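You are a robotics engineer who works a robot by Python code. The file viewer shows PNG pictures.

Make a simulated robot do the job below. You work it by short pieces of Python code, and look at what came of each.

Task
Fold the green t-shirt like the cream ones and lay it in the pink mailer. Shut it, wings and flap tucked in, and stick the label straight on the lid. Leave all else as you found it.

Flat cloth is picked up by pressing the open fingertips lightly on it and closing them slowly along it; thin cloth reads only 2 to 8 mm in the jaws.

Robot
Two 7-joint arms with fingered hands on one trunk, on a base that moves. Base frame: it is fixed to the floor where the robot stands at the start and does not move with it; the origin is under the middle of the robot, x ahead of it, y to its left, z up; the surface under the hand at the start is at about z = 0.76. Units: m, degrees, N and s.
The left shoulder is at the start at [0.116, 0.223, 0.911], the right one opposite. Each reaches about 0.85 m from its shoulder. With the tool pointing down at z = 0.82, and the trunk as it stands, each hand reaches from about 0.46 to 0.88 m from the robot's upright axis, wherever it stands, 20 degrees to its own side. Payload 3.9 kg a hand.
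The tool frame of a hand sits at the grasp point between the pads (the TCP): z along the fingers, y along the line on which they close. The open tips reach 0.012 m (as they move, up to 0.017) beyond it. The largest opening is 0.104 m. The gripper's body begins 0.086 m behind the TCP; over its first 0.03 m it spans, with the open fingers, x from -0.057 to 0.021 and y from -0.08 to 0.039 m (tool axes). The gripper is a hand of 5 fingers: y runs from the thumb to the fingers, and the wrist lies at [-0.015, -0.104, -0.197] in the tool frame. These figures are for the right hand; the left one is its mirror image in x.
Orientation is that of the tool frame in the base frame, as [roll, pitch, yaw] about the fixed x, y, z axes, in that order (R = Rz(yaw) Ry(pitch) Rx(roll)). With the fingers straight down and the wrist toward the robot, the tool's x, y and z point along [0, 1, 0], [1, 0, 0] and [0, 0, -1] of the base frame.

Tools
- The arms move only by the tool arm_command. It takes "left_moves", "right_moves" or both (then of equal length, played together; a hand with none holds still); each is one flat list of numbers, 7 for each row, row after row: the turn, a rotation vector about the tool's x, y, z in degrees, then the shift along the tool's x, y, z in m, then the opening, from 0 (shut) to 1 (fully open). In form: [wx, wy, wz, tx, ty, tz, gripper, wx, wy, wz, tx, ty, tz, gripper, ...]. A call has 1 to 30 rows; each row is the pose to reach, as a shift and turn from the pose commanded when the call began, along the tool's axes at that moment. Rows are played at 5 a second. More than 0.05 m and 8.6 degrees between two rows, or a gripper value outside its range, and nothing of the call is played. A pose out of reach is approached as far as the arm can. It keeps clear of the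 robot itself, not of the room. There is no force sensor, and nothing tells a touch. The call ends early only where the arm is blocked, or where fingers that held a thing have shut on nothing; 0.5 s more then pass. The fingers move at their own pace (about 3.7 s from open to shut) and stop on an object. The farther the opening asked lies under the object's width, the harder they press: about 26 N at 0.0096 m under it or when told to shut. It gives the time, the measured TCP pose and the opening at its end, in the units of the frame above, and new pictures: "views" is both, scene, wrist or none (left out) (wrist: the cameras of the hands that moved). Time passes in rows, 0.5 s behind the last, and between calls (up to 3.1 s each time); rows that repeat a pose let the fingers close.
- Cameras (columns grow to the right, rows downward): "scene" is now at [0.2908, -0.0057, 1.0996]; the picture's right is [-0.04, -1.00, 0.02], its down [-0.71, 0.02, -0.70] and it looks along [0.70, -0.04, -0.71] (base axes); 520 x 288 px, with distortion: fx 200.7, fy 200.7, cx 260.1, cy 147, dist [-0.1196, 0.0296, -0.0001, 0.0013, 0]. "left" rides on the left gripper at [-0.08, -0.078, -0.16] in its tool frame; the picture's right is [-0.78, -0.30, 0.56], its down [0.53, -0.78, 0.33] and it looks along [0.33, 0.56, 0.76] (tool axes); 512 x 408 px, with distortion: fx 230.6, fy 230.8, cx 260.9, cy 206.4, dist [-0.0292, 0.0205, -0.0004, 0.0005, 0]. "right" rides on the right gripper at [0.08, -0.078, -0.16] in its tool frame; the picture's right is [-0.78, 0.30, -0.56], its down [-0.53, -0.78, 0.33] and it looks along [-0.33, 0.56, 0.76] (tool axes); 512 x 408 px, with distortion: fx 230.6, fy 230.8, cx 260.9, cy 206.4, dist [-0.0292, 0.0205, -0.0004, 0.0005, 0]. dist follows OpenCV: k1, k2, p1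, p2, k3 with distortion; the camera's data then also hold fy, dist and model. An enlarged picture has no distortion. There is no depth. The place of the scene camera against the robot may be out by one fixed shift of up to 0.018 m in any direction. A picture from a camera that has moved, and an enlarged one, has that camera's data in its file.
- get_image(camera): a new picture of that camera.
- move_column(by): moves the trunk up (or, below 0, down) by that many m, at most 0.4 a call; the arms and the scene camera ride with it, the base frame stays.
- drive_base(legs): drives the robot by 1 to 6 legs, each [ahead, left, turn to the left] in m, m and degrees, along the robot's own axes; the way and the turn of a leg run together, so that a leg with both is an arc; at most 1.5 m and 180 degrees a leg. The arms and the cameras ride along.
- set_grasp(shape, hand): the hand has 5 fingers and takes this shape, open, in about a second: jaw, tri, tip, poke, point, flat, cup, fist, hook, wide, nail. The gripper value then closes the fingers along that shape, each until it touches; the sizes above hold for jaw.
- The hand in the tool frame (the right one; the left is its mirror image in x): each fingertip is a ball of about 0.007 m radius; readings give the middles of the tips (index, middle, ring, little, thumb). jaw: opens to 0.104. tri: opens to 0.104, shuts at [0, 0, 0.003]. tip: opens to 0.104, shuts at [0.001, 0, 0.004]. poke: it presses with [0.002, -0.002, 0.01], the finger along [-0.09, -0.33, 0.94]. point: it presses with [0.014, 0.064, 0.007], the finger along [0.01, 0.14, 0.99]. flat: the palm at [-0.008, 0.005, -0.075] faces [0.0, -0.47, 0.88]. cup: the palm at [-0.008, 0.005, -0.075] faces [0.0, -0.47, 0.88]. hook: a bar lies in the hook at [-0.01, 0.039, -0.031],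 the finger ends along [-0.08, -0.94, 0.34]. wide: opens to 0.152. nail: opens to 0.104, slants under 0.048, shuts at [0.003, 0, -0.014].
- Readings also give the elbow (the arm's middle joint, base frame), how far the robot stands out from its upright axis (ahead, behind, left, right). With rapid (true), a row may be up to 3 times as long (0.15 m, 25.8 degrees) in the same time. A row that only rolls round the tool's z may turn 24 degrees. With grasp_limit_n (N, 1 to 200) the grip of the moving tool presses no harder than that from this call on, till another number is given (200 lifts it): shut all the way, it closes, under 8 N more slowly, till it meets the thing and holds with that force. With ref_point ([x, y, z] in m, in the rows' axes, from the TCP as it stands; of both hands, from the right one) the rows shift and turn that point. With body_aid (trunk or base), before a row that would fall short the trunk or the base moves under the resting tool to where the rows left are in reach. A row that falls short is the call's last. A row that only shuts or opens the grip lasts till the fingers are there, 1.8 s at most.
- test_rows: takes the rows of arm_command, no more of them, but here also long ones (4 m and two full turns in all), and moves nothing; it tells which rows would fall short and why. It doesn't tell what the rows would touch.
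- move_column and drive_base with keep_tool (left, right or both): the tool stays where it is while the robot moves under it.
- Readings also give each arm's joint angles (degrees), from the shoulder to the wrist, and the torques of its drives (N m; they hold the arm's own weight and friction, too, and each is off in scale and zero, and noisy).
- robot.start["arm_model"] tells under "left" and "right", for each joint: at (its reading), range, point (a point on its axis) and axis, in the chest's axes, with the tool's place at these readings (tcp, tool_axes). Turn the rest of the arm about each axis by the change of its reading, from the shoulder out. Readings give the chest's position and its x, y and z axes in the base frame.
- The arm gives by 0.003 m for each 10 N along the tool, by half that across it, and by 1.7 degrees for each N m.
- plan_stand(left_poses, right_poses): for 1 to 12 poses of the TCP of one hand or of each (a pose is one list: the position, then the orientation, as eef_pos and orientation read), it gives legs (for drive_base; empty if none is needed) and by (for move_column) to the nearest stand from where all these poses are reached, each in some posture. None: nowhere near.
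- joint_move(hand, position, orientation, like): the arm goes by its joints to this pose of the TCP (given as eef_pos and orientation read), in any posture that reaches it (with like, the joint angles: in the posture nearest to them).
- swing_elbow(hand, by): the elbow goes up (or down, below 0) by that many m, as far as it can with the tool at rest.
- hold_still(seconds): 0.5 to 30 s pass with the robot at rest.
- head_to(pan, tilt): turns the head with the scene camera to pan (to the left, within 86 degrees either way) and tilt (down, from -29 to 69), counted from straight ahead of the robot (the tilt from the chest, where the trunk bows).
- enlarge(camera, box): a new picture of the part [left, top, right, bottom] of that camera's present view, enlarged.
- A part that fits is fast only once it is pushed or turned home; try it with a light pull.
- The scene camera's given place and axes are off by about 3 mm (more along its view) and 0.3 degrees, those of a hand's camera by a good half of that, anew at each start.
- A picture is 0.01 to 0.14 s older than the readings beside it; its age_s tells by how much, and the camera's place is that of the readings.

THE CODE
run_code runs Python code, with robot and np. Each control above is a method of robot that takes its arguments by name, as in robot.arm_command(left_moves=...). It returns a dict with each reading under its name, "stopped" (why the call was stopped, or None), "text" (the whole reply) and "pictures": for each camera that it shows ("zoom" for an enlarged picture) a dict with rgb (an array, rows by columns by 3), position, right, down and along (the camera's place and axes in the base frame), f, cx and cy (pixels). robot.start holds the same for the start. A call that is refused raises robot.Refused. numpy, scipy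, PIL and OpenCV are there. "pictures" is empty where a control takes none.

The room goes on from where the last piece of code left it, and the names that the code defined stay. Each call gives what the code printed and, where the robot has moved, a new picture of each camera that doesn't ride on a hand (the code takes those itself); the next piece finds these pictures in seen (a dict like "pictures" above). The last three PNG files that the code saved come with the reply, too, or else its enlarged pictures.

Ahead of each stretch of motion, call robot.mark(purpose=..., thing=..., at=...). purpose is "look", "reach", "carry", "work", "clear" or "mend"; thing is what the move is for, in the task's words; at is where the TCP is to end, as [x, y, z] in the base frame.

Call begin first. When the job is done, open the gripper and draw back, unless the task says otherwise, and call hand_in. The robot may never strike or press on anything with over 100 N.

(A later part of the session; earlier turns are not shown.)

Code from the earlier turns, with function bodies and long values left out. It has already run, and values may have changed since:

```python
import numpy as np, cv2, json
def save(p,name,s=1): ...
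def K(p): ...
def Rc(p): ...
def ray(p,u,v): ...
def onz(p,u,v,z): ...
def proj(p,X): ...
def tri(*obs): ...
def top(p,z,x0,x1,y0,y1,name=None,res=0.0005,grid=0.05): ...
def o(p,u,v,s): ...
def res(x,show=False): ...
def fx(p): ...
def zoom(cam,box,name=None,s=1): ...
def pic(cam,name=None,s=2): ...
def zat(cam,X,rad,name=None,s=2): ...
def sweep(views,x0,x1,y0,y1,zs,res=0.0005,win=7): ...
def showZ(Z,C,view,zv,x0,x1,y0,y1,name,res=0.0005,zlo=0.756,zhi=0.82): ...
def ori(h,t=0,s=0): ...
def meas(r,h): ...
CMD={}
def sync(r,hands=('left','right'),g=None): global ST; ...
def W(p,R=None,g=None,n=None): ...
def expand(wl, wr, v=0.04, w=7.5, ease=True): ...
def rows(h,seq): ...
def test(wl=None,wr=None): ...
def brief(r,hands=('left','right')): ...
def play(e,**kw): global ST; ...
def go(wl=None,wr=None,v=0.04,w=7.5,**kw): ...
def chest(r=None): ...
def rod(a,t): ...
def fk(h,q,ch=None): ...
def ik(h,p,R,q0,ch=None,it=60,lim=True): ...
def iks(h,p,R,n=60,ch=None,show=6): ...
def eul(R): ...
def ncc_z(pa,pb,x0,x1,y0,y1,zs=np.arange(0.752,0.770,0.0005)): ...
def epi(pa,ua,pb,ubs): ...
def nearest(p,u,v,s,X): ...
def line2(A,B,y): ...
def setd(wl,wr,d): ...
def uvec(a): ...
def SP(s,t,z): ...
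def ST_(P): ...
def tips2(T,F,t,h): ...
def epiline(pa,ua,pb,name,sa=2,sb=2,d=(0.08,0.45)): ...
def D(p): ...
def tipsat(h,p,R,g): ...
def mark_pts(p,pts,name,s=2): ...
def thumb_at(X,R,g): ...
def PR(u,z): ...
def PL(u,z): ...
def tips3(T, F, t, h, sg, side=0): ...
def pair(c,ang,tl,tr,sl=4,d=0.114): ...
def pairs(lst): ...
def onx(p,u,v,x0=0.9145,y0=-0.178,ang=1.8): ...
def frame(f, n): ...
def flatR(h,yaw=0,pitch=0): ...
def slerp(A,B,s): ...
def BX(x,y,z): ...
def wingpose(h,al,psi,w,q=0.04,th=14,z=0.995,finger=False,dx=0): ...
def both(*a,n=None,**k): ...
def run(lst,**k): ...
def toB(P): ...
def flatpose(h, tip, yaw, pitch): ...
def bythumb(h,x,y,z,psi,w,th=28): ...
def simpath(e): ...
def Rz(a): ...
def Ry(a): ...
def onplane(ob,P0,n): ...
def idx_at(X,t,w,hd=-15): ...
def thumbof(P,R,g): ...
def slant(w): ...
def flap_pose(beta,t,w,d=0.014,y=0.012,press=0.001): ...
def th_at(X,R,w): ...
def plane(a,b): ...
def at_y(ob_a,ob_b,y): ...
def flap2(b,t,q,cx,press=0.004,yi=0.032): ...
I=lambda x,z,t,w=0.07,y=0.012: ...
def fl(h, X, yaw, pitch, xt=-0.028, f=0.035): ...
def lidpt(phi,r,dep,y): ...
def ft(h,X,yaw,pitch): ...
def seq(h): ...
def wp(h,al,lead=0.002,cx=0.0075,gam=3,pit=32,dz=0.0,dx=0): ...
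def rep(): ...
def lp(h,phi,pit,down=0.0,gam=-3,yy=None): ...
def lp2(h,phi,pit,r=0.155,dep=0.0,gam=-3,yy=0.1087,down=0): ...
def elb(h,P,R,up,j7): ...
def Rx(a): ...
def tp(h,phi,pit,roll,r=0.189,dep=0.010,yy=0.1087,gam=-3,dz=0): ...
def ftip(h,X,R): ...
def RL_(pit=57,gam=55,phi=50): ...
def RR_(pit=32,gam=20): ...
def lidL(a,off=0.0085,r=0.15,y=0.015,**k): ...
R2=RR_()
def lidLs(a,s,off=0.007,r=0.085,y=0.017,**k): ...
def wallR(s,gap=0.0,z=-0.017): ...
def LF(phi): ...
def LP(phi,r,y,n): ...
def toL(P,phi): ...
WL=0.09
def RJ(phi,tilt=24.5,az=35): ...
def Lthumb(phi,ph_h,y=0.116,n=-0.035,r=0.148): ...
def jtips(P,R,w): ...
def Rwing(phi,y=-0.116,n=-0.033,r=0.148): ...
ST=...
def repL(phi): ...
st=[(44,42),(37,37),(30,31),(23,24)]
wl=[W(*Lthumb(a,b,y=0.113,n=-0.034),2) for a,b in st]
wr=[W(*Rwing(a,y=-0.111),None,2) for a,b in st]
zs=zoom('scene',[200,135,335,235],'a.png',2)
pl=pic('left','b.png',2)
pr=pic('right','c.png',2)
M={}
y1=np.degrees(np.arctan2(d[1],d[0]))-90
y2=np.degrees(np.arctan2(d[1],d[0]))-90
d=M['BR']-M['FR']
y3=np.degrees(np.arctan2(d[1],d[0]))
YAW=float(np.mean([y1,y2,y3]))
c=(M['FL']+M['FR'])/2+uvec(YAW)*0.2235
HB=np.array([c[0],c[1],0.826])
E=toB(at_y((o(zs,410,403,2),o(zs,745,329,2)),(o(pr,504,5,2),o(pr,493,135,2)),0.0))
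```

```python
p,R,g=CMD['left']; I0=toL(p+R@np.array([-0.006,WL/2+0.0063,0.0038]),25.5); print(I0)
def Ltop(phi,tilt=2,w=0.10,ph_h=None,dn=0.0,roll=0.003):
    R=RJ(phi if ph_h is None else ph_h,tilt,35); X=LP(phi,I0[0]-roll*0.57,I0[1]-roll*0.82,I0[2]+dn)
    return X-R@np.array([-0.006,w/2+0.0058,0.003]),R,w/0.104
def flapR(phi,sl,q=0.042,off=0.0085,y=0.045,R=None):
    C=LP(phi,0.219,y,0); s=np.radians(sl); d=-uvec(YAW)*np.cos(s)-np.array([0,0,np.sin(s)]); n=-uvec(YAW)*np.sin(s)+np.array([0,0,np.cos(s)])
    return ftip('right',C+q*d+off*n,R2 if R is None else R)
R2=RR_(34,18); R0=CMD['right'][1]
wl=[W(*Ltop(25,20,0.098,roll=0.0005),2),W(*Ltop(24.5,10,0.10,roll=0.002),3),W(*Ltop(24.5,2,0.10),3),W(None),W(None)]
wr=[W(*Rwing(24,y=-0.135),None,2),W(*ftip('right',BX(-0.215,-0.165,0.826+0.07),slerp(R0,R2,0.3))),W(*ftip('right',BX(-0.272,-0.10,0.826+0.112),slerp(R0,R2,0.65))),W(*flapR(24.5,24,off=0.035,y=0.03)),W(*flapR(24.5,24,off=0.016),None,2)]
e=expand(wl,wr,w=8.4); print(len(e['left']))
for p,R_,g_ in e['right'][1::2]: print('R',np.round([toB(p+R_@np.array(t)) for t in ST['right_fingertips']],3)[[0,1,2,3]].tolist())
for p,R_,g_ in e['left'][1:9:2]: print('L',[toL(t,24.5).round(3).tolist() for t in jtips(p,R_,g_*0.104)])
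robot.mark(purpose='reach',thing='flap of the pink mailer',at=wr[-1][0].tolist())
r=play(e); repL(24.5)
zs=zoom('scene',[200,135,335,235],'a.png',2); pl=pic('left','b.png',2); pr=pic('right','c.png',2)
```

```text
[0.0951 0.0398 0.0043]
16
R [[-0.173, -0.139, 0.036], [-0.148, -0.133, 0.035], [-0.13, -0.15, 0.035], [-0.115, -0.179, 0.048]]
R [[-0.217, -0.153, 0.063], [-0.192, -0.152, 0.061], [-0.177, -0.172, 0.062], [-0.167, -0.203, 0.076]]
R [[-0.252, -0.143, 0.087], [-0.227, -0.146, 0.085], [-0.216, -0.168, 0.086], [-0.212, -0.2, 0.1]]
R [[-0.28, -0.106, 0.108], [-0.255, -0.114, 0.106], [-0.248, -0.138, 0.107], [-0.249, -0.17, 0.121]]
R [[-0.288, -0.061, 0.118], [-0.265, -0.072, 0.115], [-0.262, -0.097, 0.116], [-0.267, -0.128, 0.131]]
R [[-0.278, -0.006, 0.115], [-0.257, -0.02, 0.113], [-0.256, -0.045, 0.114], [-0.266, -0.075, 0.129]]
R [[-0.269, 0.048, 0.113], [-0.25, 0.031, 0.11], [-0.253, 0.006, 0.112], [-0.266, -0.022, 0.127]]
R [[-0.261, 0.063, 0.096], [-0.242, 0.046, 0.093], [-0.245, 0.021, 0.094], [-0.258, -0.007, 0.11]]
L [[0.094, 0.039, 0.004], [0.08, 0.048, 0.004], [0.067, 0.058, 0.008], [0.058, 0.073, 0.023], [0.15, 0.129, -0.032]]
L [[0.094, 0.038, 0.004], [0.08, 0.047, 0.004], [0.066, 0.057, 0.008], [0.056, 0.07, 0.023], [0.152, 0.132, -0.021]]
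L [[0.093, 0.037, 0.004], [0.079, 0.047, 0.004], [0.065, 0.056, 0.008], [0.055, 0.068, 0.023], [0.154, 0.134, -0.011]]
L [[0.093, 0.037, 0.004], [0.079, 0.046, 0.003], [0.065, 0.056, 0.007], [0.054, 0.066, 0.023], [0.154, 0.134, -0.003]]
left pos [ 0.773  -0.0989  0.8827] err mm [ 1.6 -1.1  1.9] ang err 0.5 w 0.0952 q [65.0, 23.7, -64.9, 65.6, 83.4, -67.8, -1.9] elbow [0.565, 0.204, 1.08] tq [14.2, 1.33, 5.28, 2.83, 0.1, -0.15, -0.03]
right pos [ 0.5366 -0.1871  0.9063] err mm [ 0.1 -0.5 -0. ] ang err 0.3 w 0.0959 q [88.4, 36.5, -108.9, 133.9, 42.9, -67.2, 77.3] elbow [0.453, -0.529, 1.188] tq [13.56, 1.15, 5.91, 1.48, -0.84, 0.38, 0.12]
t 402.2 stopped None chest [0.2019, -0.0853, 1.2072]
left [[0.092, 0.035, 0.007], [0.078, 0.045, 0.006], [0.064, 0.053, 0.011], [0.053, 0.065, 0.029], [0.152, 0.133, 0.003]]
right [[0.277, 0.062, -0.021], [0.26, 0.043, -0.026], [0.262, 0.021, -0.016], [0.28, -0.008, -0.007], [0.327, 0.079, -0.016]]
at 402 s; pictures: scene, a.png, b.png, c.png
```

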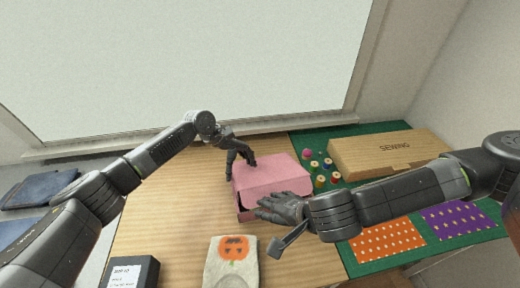

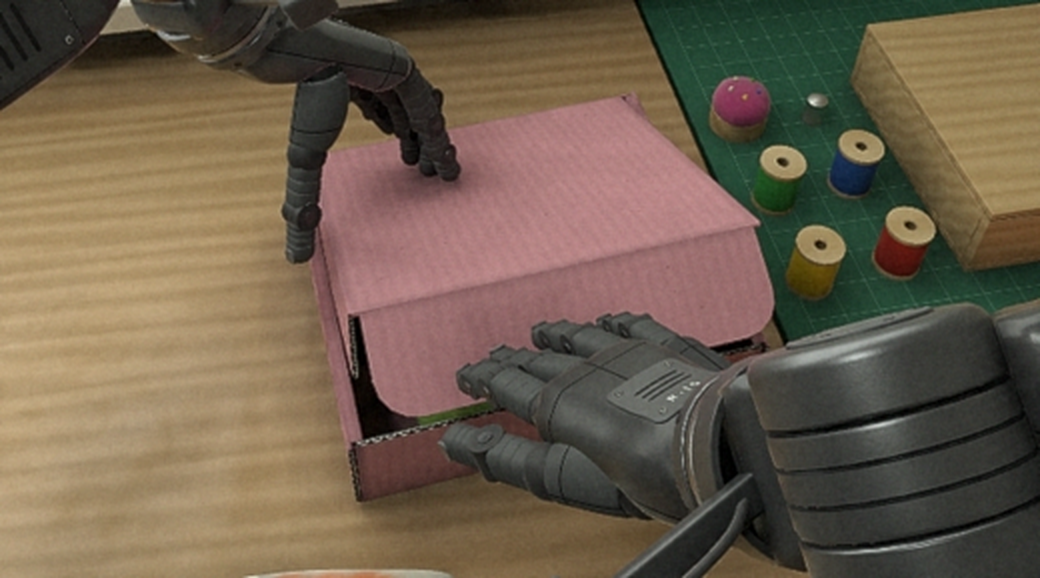

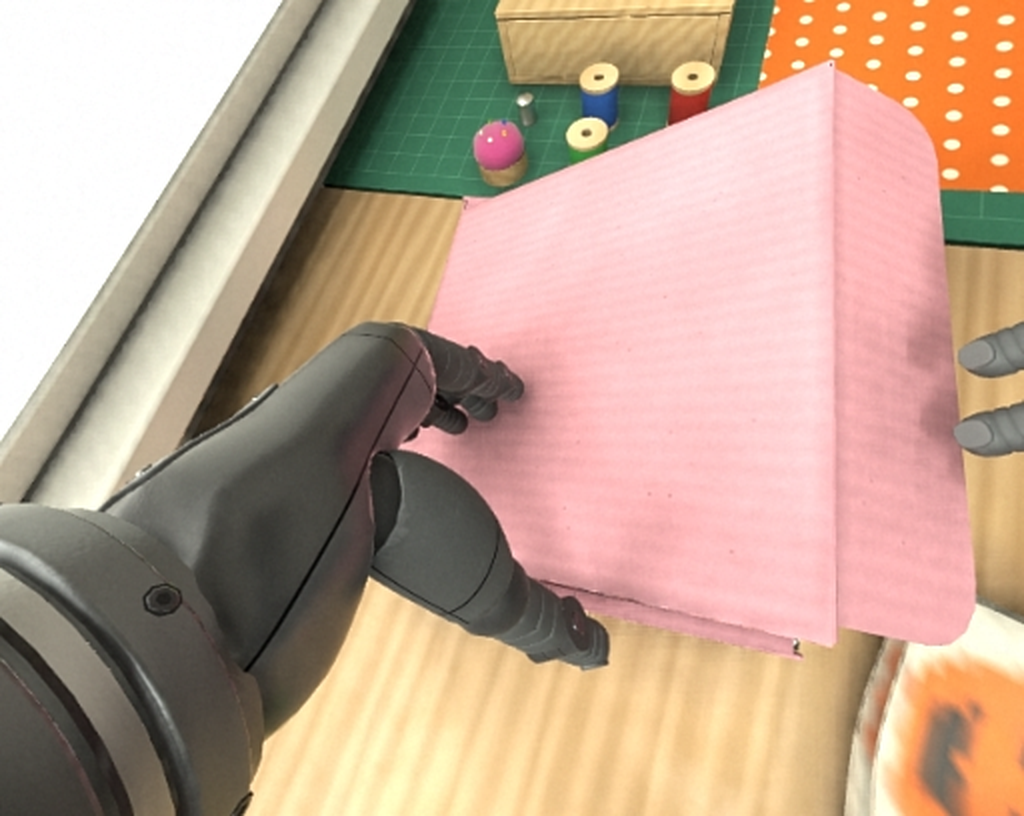

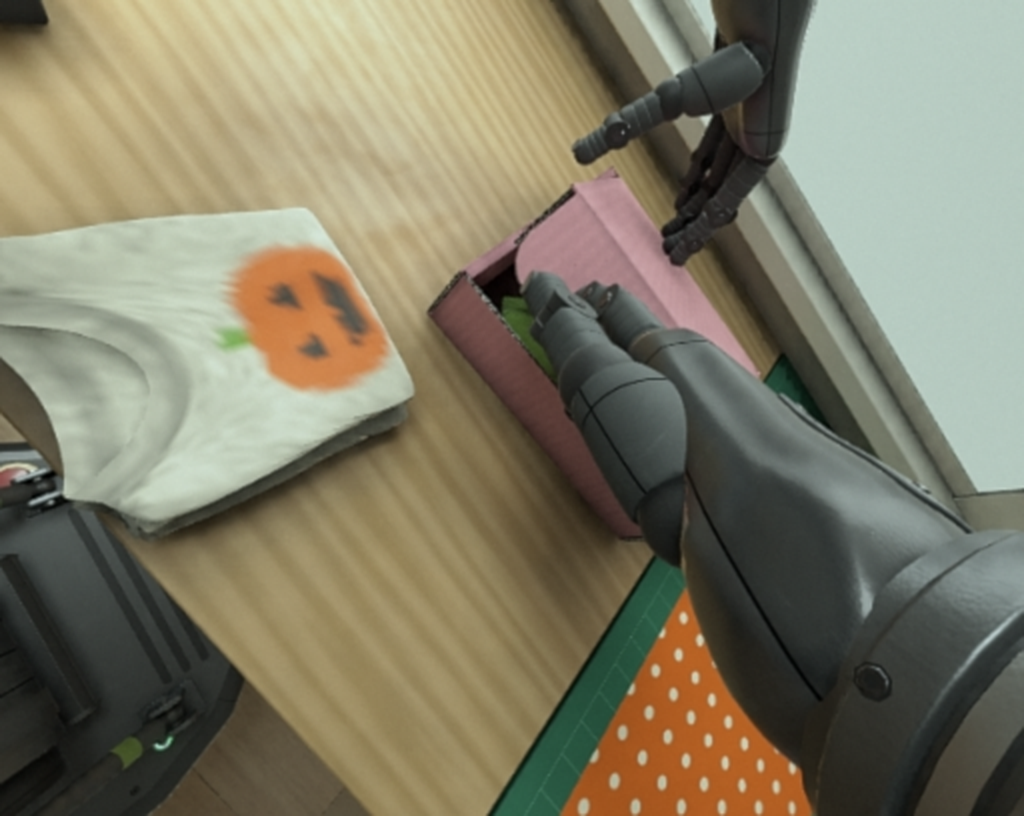

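```python
M={}
for k,v in {'TL':(o(zs,349,316,2),o(pl,832,646,2),o(pr,574,183,2)),'TR':(o(zs,760,225,2),o(pl,831,63,2)),'FL':(o(zs,350,446,2),o(pl,802,657,2),o(pr,463,270,2)),'BR':(o(zs,634,93,2),o(pl,465,197,2))}.items():
    X,e_=tri(*v); M[k]=X; b=toB(X); print(k,X.round(4),b,e_,np.hypot(b[0],b[2]).round(4),np.degrees(np.arctan2(b[2],-b[0])).round(1))
for y in (0.045,-0.05):
    E=toB(at_y((o(zs,420,416,2),o(zs,752,339,2)),(o(pl,975,595,2),o(pl,938,170,2)),y)); print('edge',E)
pm,Rm=meas(ST,'right'); print([toB(pm+Rm@np.array(t)).tolist() for t in ST['right_fingertips']])
```

```text
TL [ 0.6722 -0.0813  0.9169] [-0.2045  0.1129  0.0909] [0.0015, 0.0011, 0.0007] 0.2238 24.0
TR [ 0.6999 -0.3108  0.9155] [-0.1999 -0.1181  0.0895] [0.0013, 0.0013] 0.219 24.1
FL [ 0.648  -0.0735  0.8273] [-0.2278  0.1231  0.0013] [0.0023, 0.0008, 0.0018] 0.2278 0.3
BR [ 0.9029 -0.2996  0.8228] [ 0.0032 -0.1273 -0.0032] [0.0011, 0.0011] 0.0045 -135.0
edge [-0.2532  0.045   0.0655]
edge [-0.252  -0.05    0.0646]
[[-0.2609, 0.0625, 0.0954], [-0.2479, 0.0432, 0.0838], [-0.2448, 0.0212, 0.0939], [-0.258, -0.0075, 0.1097], [-0.3046, 0.0787, 0.1211]]
at 402 s; pictures: none, as the robot has not moved
```

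```python
st=[(24,27,0.040,0.0085),(23.5,42,0.039,0.006),(22,58,0.038,0.005),(20.5,72,0.037,0.0045),(18.5,86,0.036,0.004)]
def FR_(a,s,q,off): P,R=flapR(a,s,q,off,y=0.043); return P-uvec(YAW)*0.0015,R
wr=[W(*FR_(*s),None,2) for s in st]; wl=[W(*Ltop(s[0]+0.5),2) for s in st]
robot.mark(purpose='work',thing='flap of the pink mailer',at=wr[-1][0].tolist())
r=go(wl,wr)
pm,Rm=meas(ST,'right'); print([toB(pm+Rm@np.array(t)).tolist() for t in ST['right_fingertips']])
zs=zoom('scene',[215,165,325,235],'a.png',2); pl=pic('left','b.png',2); zr=zoom('right',[190,80,350,208],'c.png',2)
```

```text
left pos [ 0.7687 -0.0981  0.8717] err mm [2.  0.2 1.4] ang err 0.5 w 0.0955 q [64.0, 26.7, -67.9, 72.6, 78.9, -62.2, 1.8] elbow [0.559, 0.221, 1.076] tq [13.82, -0.16, 5.2, 3.42, 0.33, -0.17, 0.04]
right pos [ 0.5635 -0.1863  0.8512] err mm [-1.5 -0.6 -0.6] ang err 0.4 w 0.0959 q [81.7, 34.7, -111.1, 124.4, 36.6, -61.3, 74.6] elbow [0.456, -0.52, 1.154] tq [14.81, 0.81, 6.99, 0.35, -1.39, 0.14, 0.22]
t 404.7 stopped None chest [0.2014, -0.0851, 1.2065]
[[-0.2342, 0.0609, 0.0403], [-0.2181, 0.0439, 0.0338], [-0.2192, 0.0203, 0.0383], [-0.231, -0.0091, 0.0546], [-0.278, 0.077, 0.066]]
at 405 s; pictures: scene, a.png, b.png, c.png
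```

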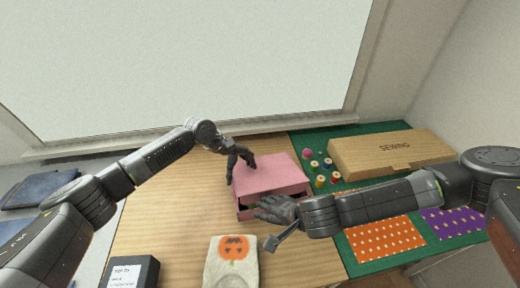

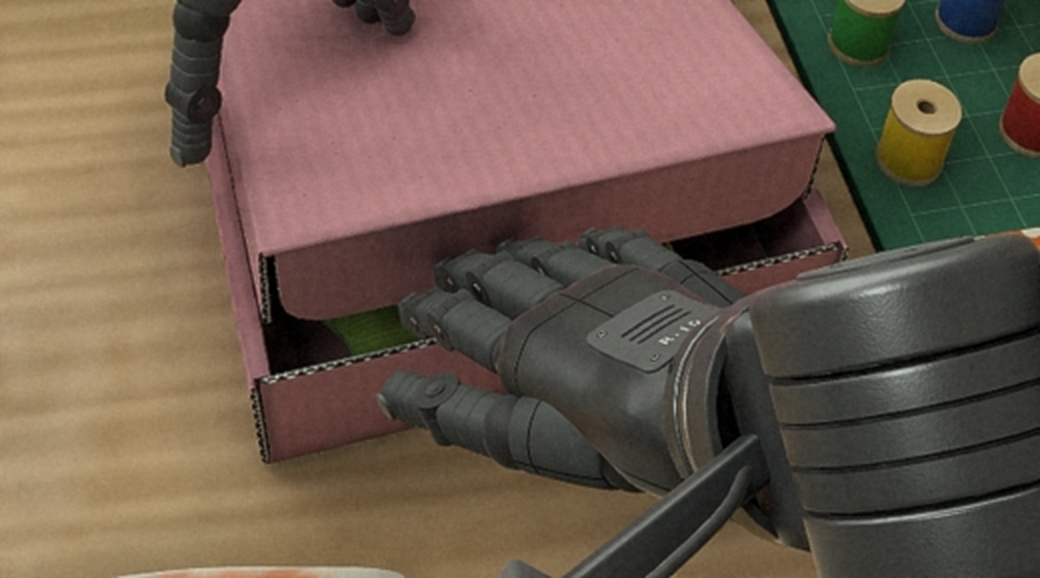

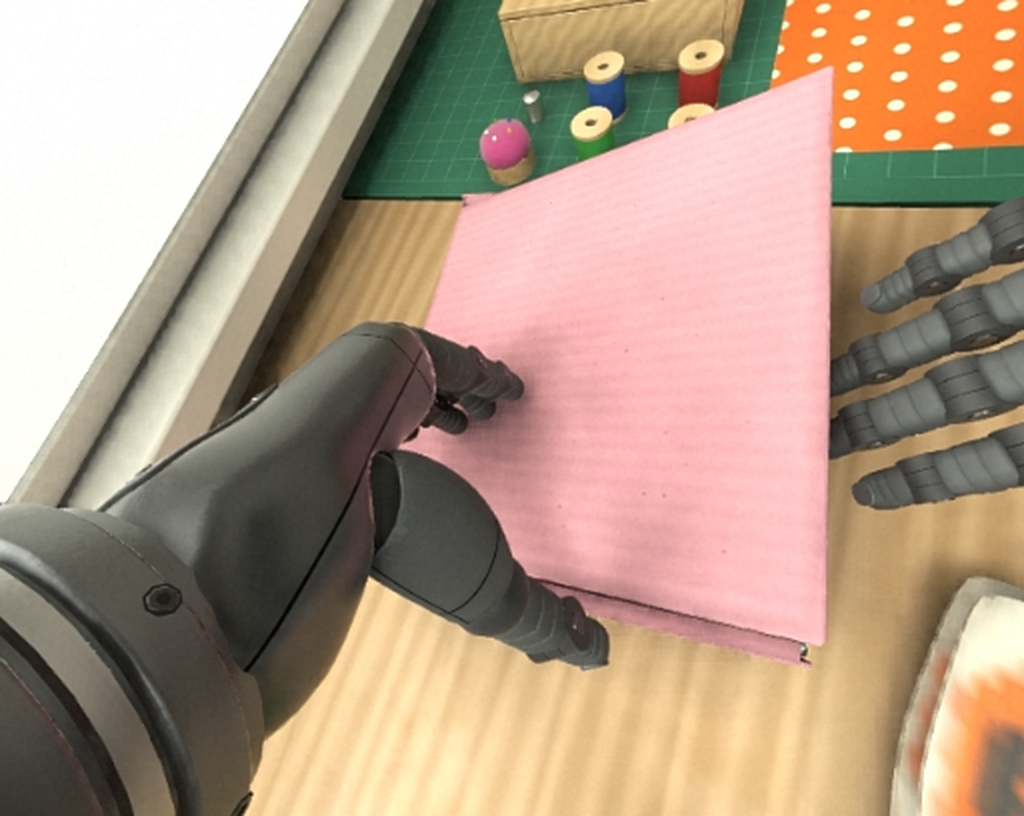

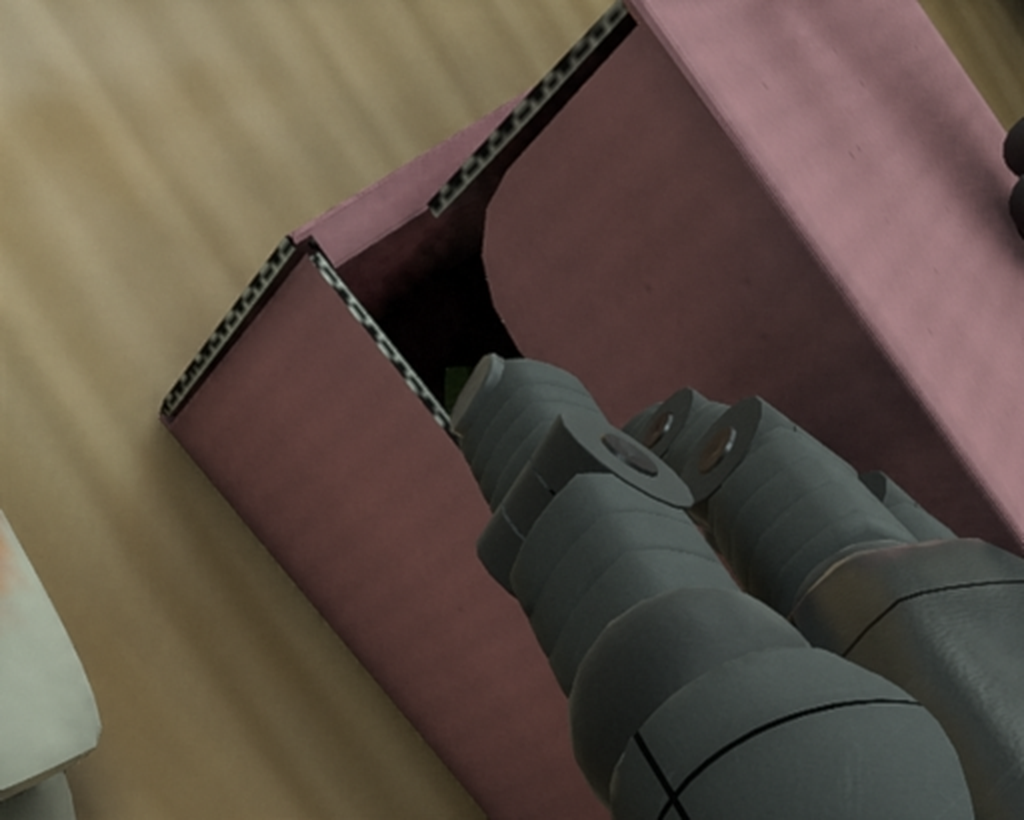

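```python
FT=lambda x,z,y=0.043: ftip('right',BX(x,y,0.826+z),R2)
wr=[W(*FT(-0.2180,0.022),None,2),W(*FT(-0.2200,0.0165),None,2),W(*FT(-0.2225,0.0165),None,2),W(*FT(-0.243,0.030),None,3)]
wl=[W(*Ltop(a),n) for a,n in [(15.5,2),(12.5,2),(9.5,2),(8.5,3)]]
robot.mark(purpose='work',thing='flap of the pink mailer',at=wr[2][0].tolist())
r=go(wl,wr)
zs=zoom('scene',[215,165,325,235],'a.png',2); pl=pic('left','b.png',2); zr=zoom('right',[190,80,350,208],'c.png',2)
```

```text
left pos [ 0.7629 -0.0996  0.8525] err mm [ 2.4 -0.7  3.4] ang err 0.8 w 0.0952 q [60.4, 30.2, -70.5, 82.9, 65.0, -54.0, 9.4] elbow [0.545, 0.241, 1.064] tq [11.35, 0.36, 4.68, 2.81, 0.29, -0.22, -0.02]
right pos [ 0.5382 -0.1887  0.8481] err mm [ 0.3 -0.2  0.1] ang err 0.3 w 0.0959 q [80.0, 35.9, -112.2, 128.7, 32.6, -64.0, 77.7] elbow [0.449, -0.525, 1.147] tq [13.72, 0.5, 5.68, 1.95, -0.66, 0.36, 0.09]
t 407.1 stopped None chest [0.2013, -0.0851, 1.2075]
at 407 s; pictures: scene, a.png, b.png, c.png
```

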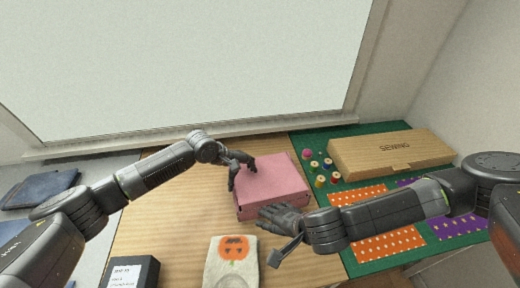

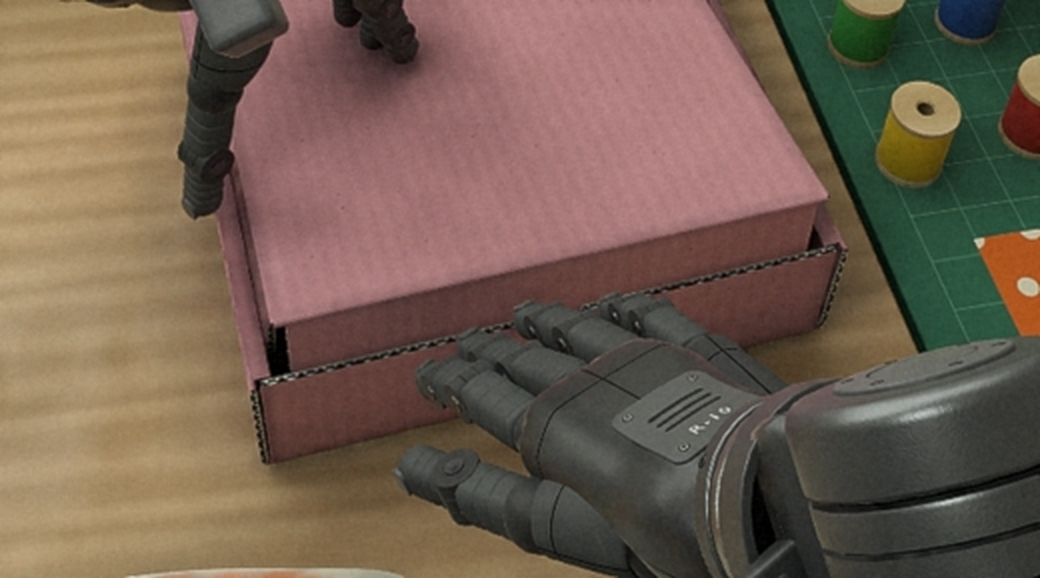

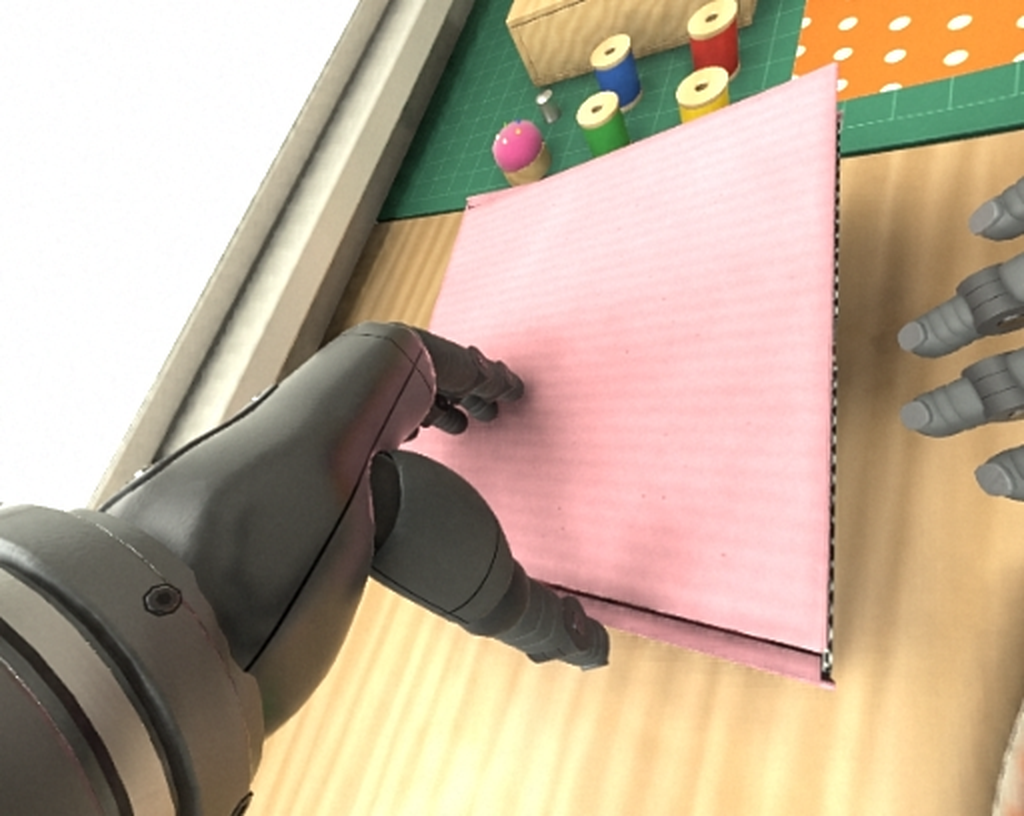

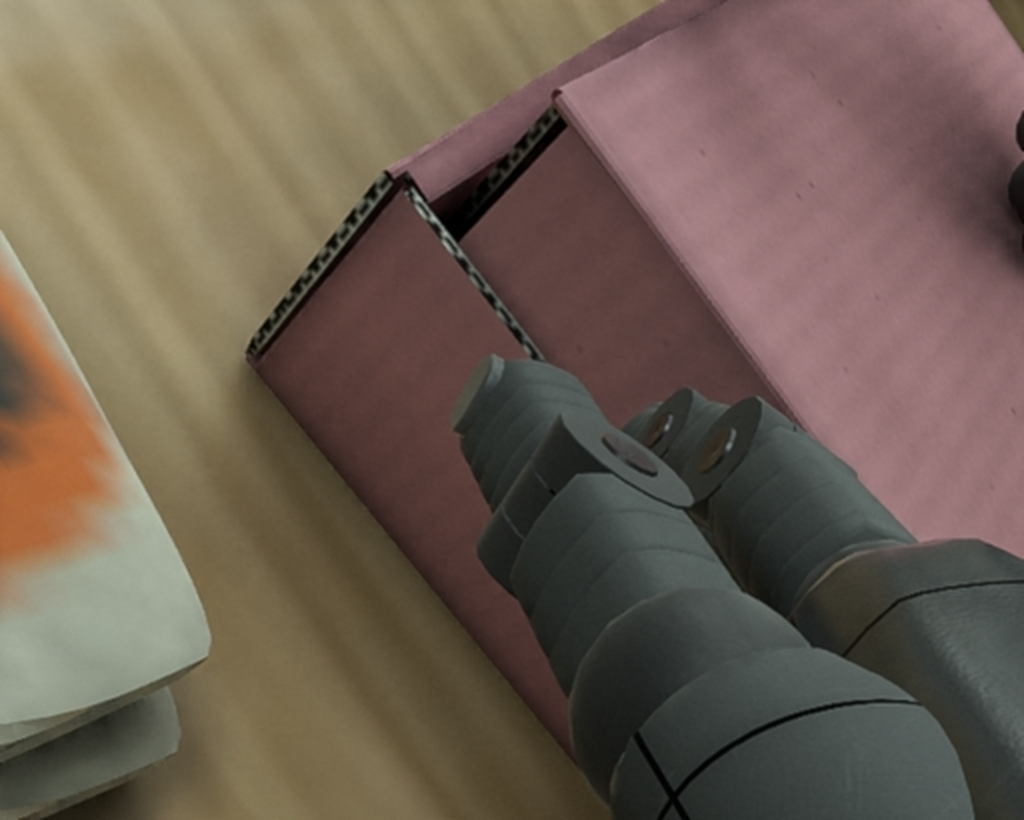

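```python
wl=[W(*Ltop(a,tilt=t),n) for a,t,n in [(4,0,2),(0,-2,2),(-2.5,-3,2)]]
robot.mark(purpose='work',thing='lid of the pink mailer',at=wl[-1][0].tolist())
r=go(wl,None); repL(0)
zs=zoom('scene',[215,150,325,235],'a.png',2); pl=pic('left','b.png',2); zr=zoom('right',[190,80,350,208],'c.png',2)
```

```text
left pos [ 0.7598 -0.1005  0.8362] err mm [ 1.5 -1.1  5.2] ang err 1.2 w 0.095 q [58.7, 30.1, -73.5, 87.7, 50.4, -53.0, 16.6] elbow [0.541, 0.241, 1.055] tq [9.49, 0.82, 3.83, 1.86, 0.12, -0.32, -0.03]
t 408.8 stopped None chest [0.2004, -0.085, 1.2075]
left [[0.091, 0.035, 0.007], [0.078, 0.045, 0.006], [0.063, 0.053, 0.012], [0.052, 0.064, 0.03], [0.152, 0.133, 0.009]]
right [[0.26, 0.061, 0.037], [0.248, 0.042, 0.026], [0.244, 0.02, 0.035], [0.257, -0.009, 0.052], [0.304, 0.077, 0.063]]
at 409 s; pictures: scene, a.png, b.png, c.png
```

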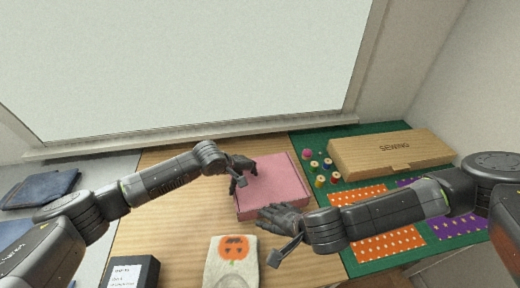

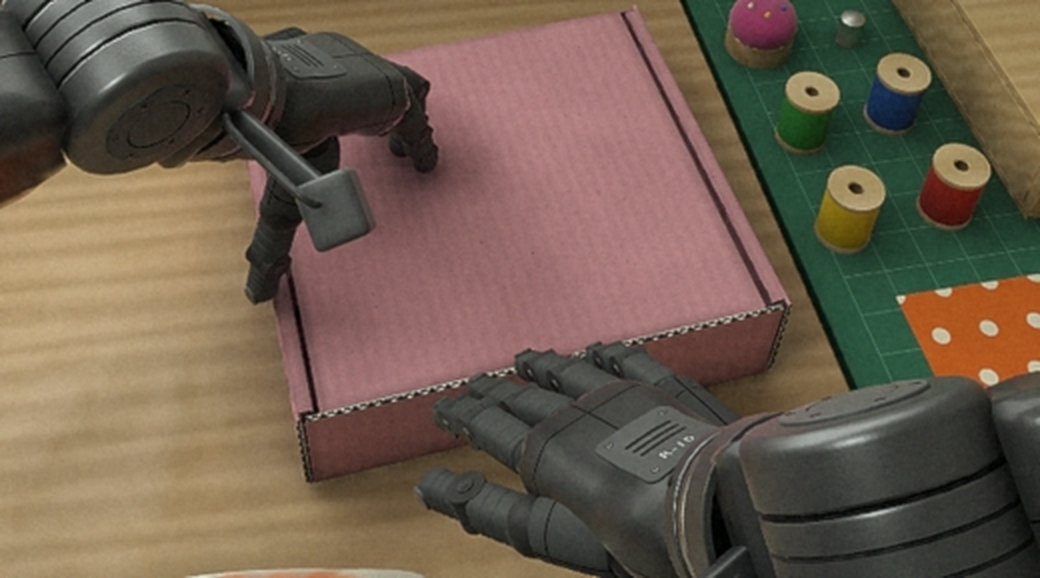

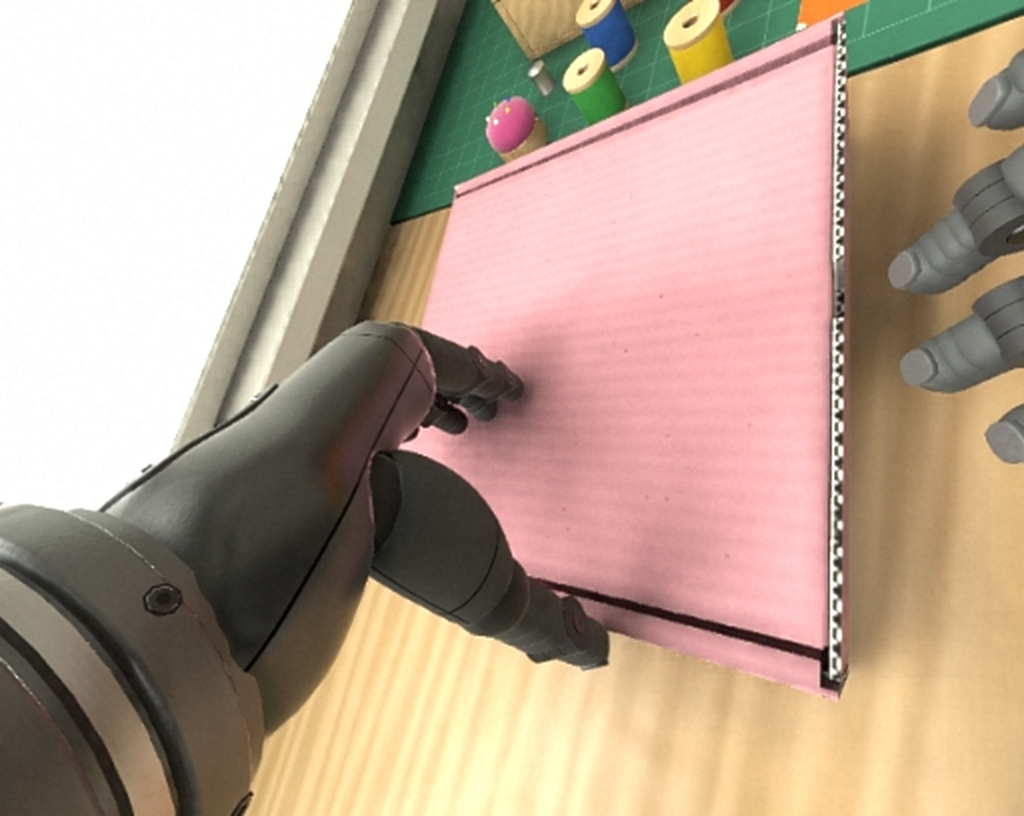

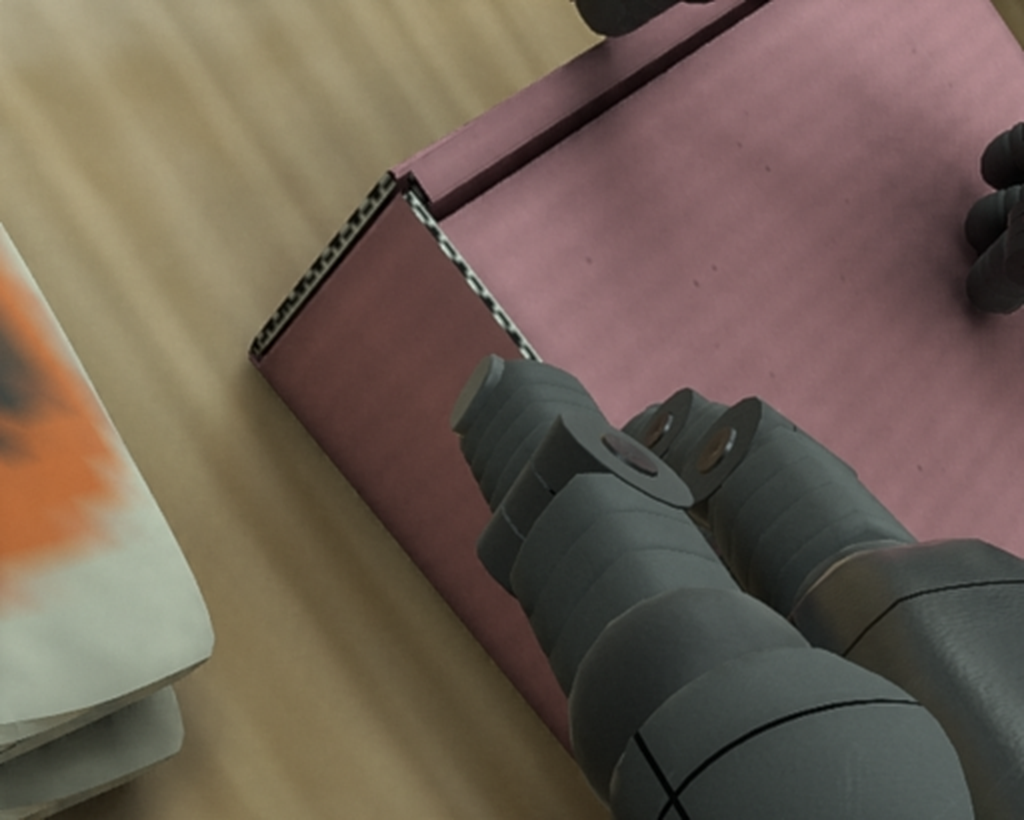

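```python
p,R,g=CMD['left']
robot.mark(purpose='clear',thing='lid of the pink mailer',at=(p+[0,0.01,0.05]).tolist())
r=go([W(p+[0,0,0.008],None,None,3),W(p+[-0.01,0.012,0.05],None,None,3)],None)
ps=pic('scene','a.png',2); pl=pic('left','b.png',2); zr=zoom('right',[190,80,350,208],'c.png',2)
```

```text
left pos [ 0.7483 -0.0869  0.881 ] err mm [0.  0.5 0. ] ang err 0.2 w 0.095 q [61.8, 33.7, -71.5, 95.0, 53.6, -59.7, 18.0] elbow [0.543, 0.259, 1.074] tq [14.49, 1.18, 7.73, 3.11, -0.16, 0.68, 0.04]
t 410.4 stopped None chest [0.2016, -0.085, 1.2075]
at 410 s; pictures: scene, a.png, b.png, c.png
```

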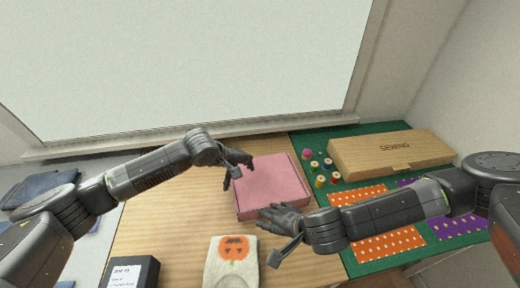

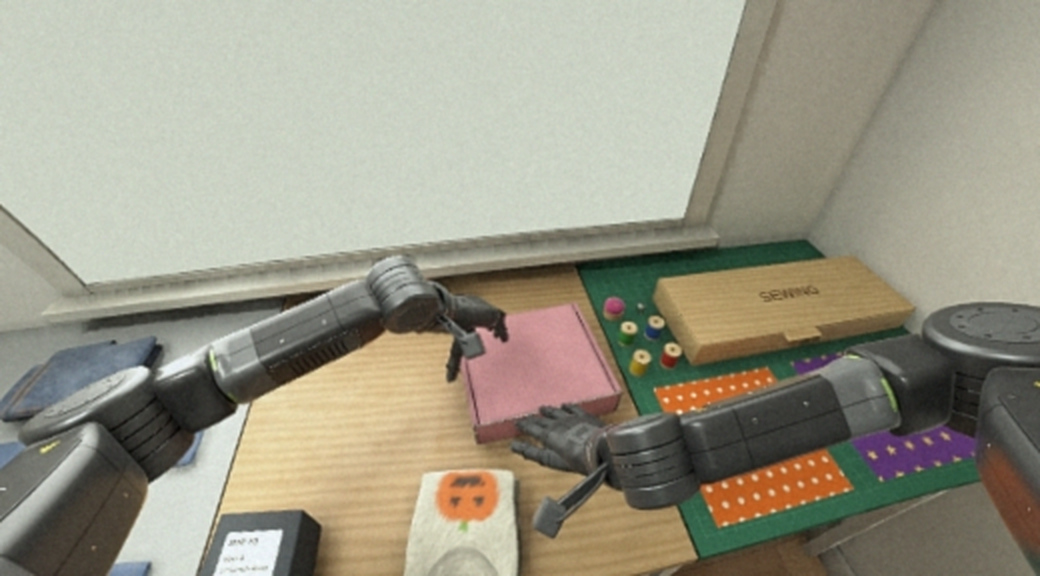

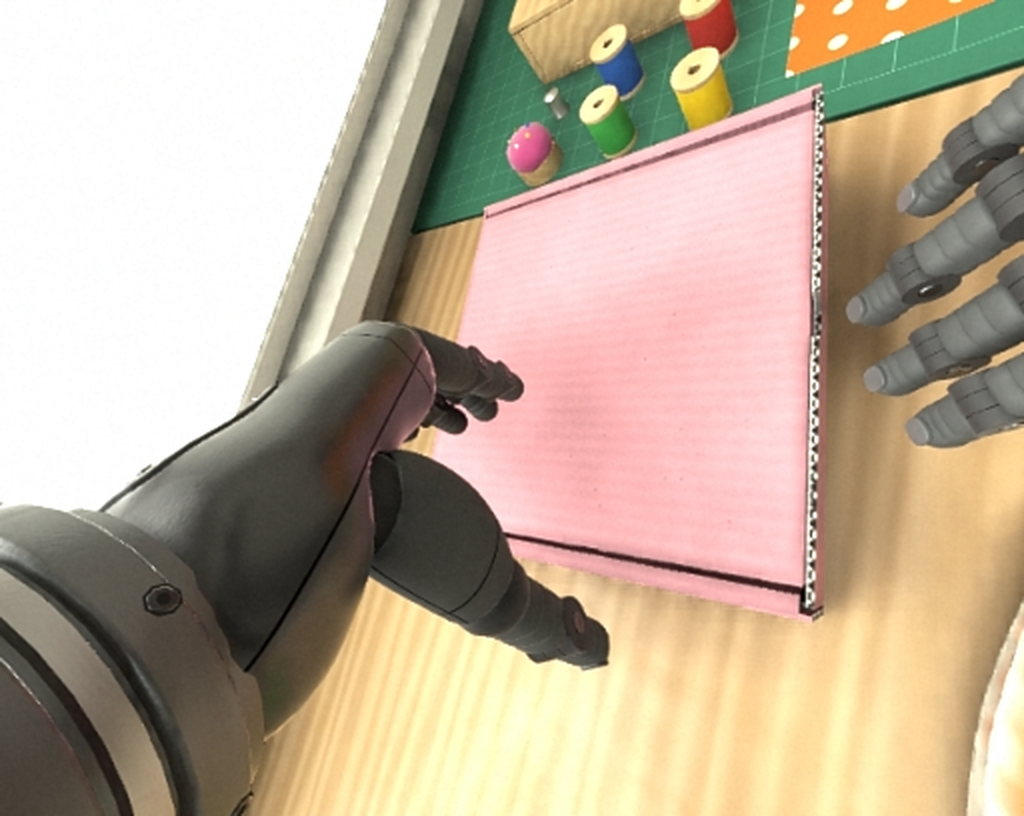

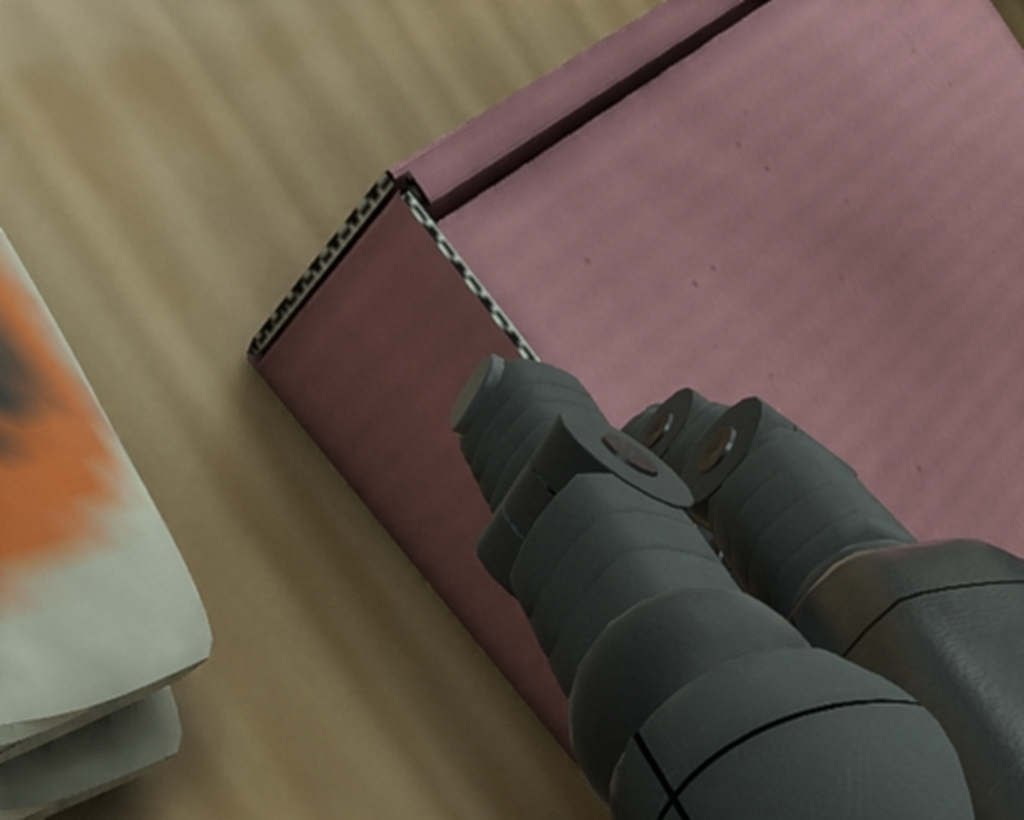

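```python
robot.mark(purpose='look',thing='label',at=ST['left_eef_pos'])
r=robot.head_to(pan=25,tilt=64); ST={**ST,**r}
ps=pic('scene','a.png',2)
zl_=zat('scene',[0.46,0.237,0.83],0.09,'b.png',2); zc=zat('scene',[0.51,-0.04,0.79],0.13,'c.png',2)
print(ps['position'])
```

```text
[ 0.2986 -0.0619  1.3672]
at 412 s; pictures: scene, a.png, b.png, c.png
```

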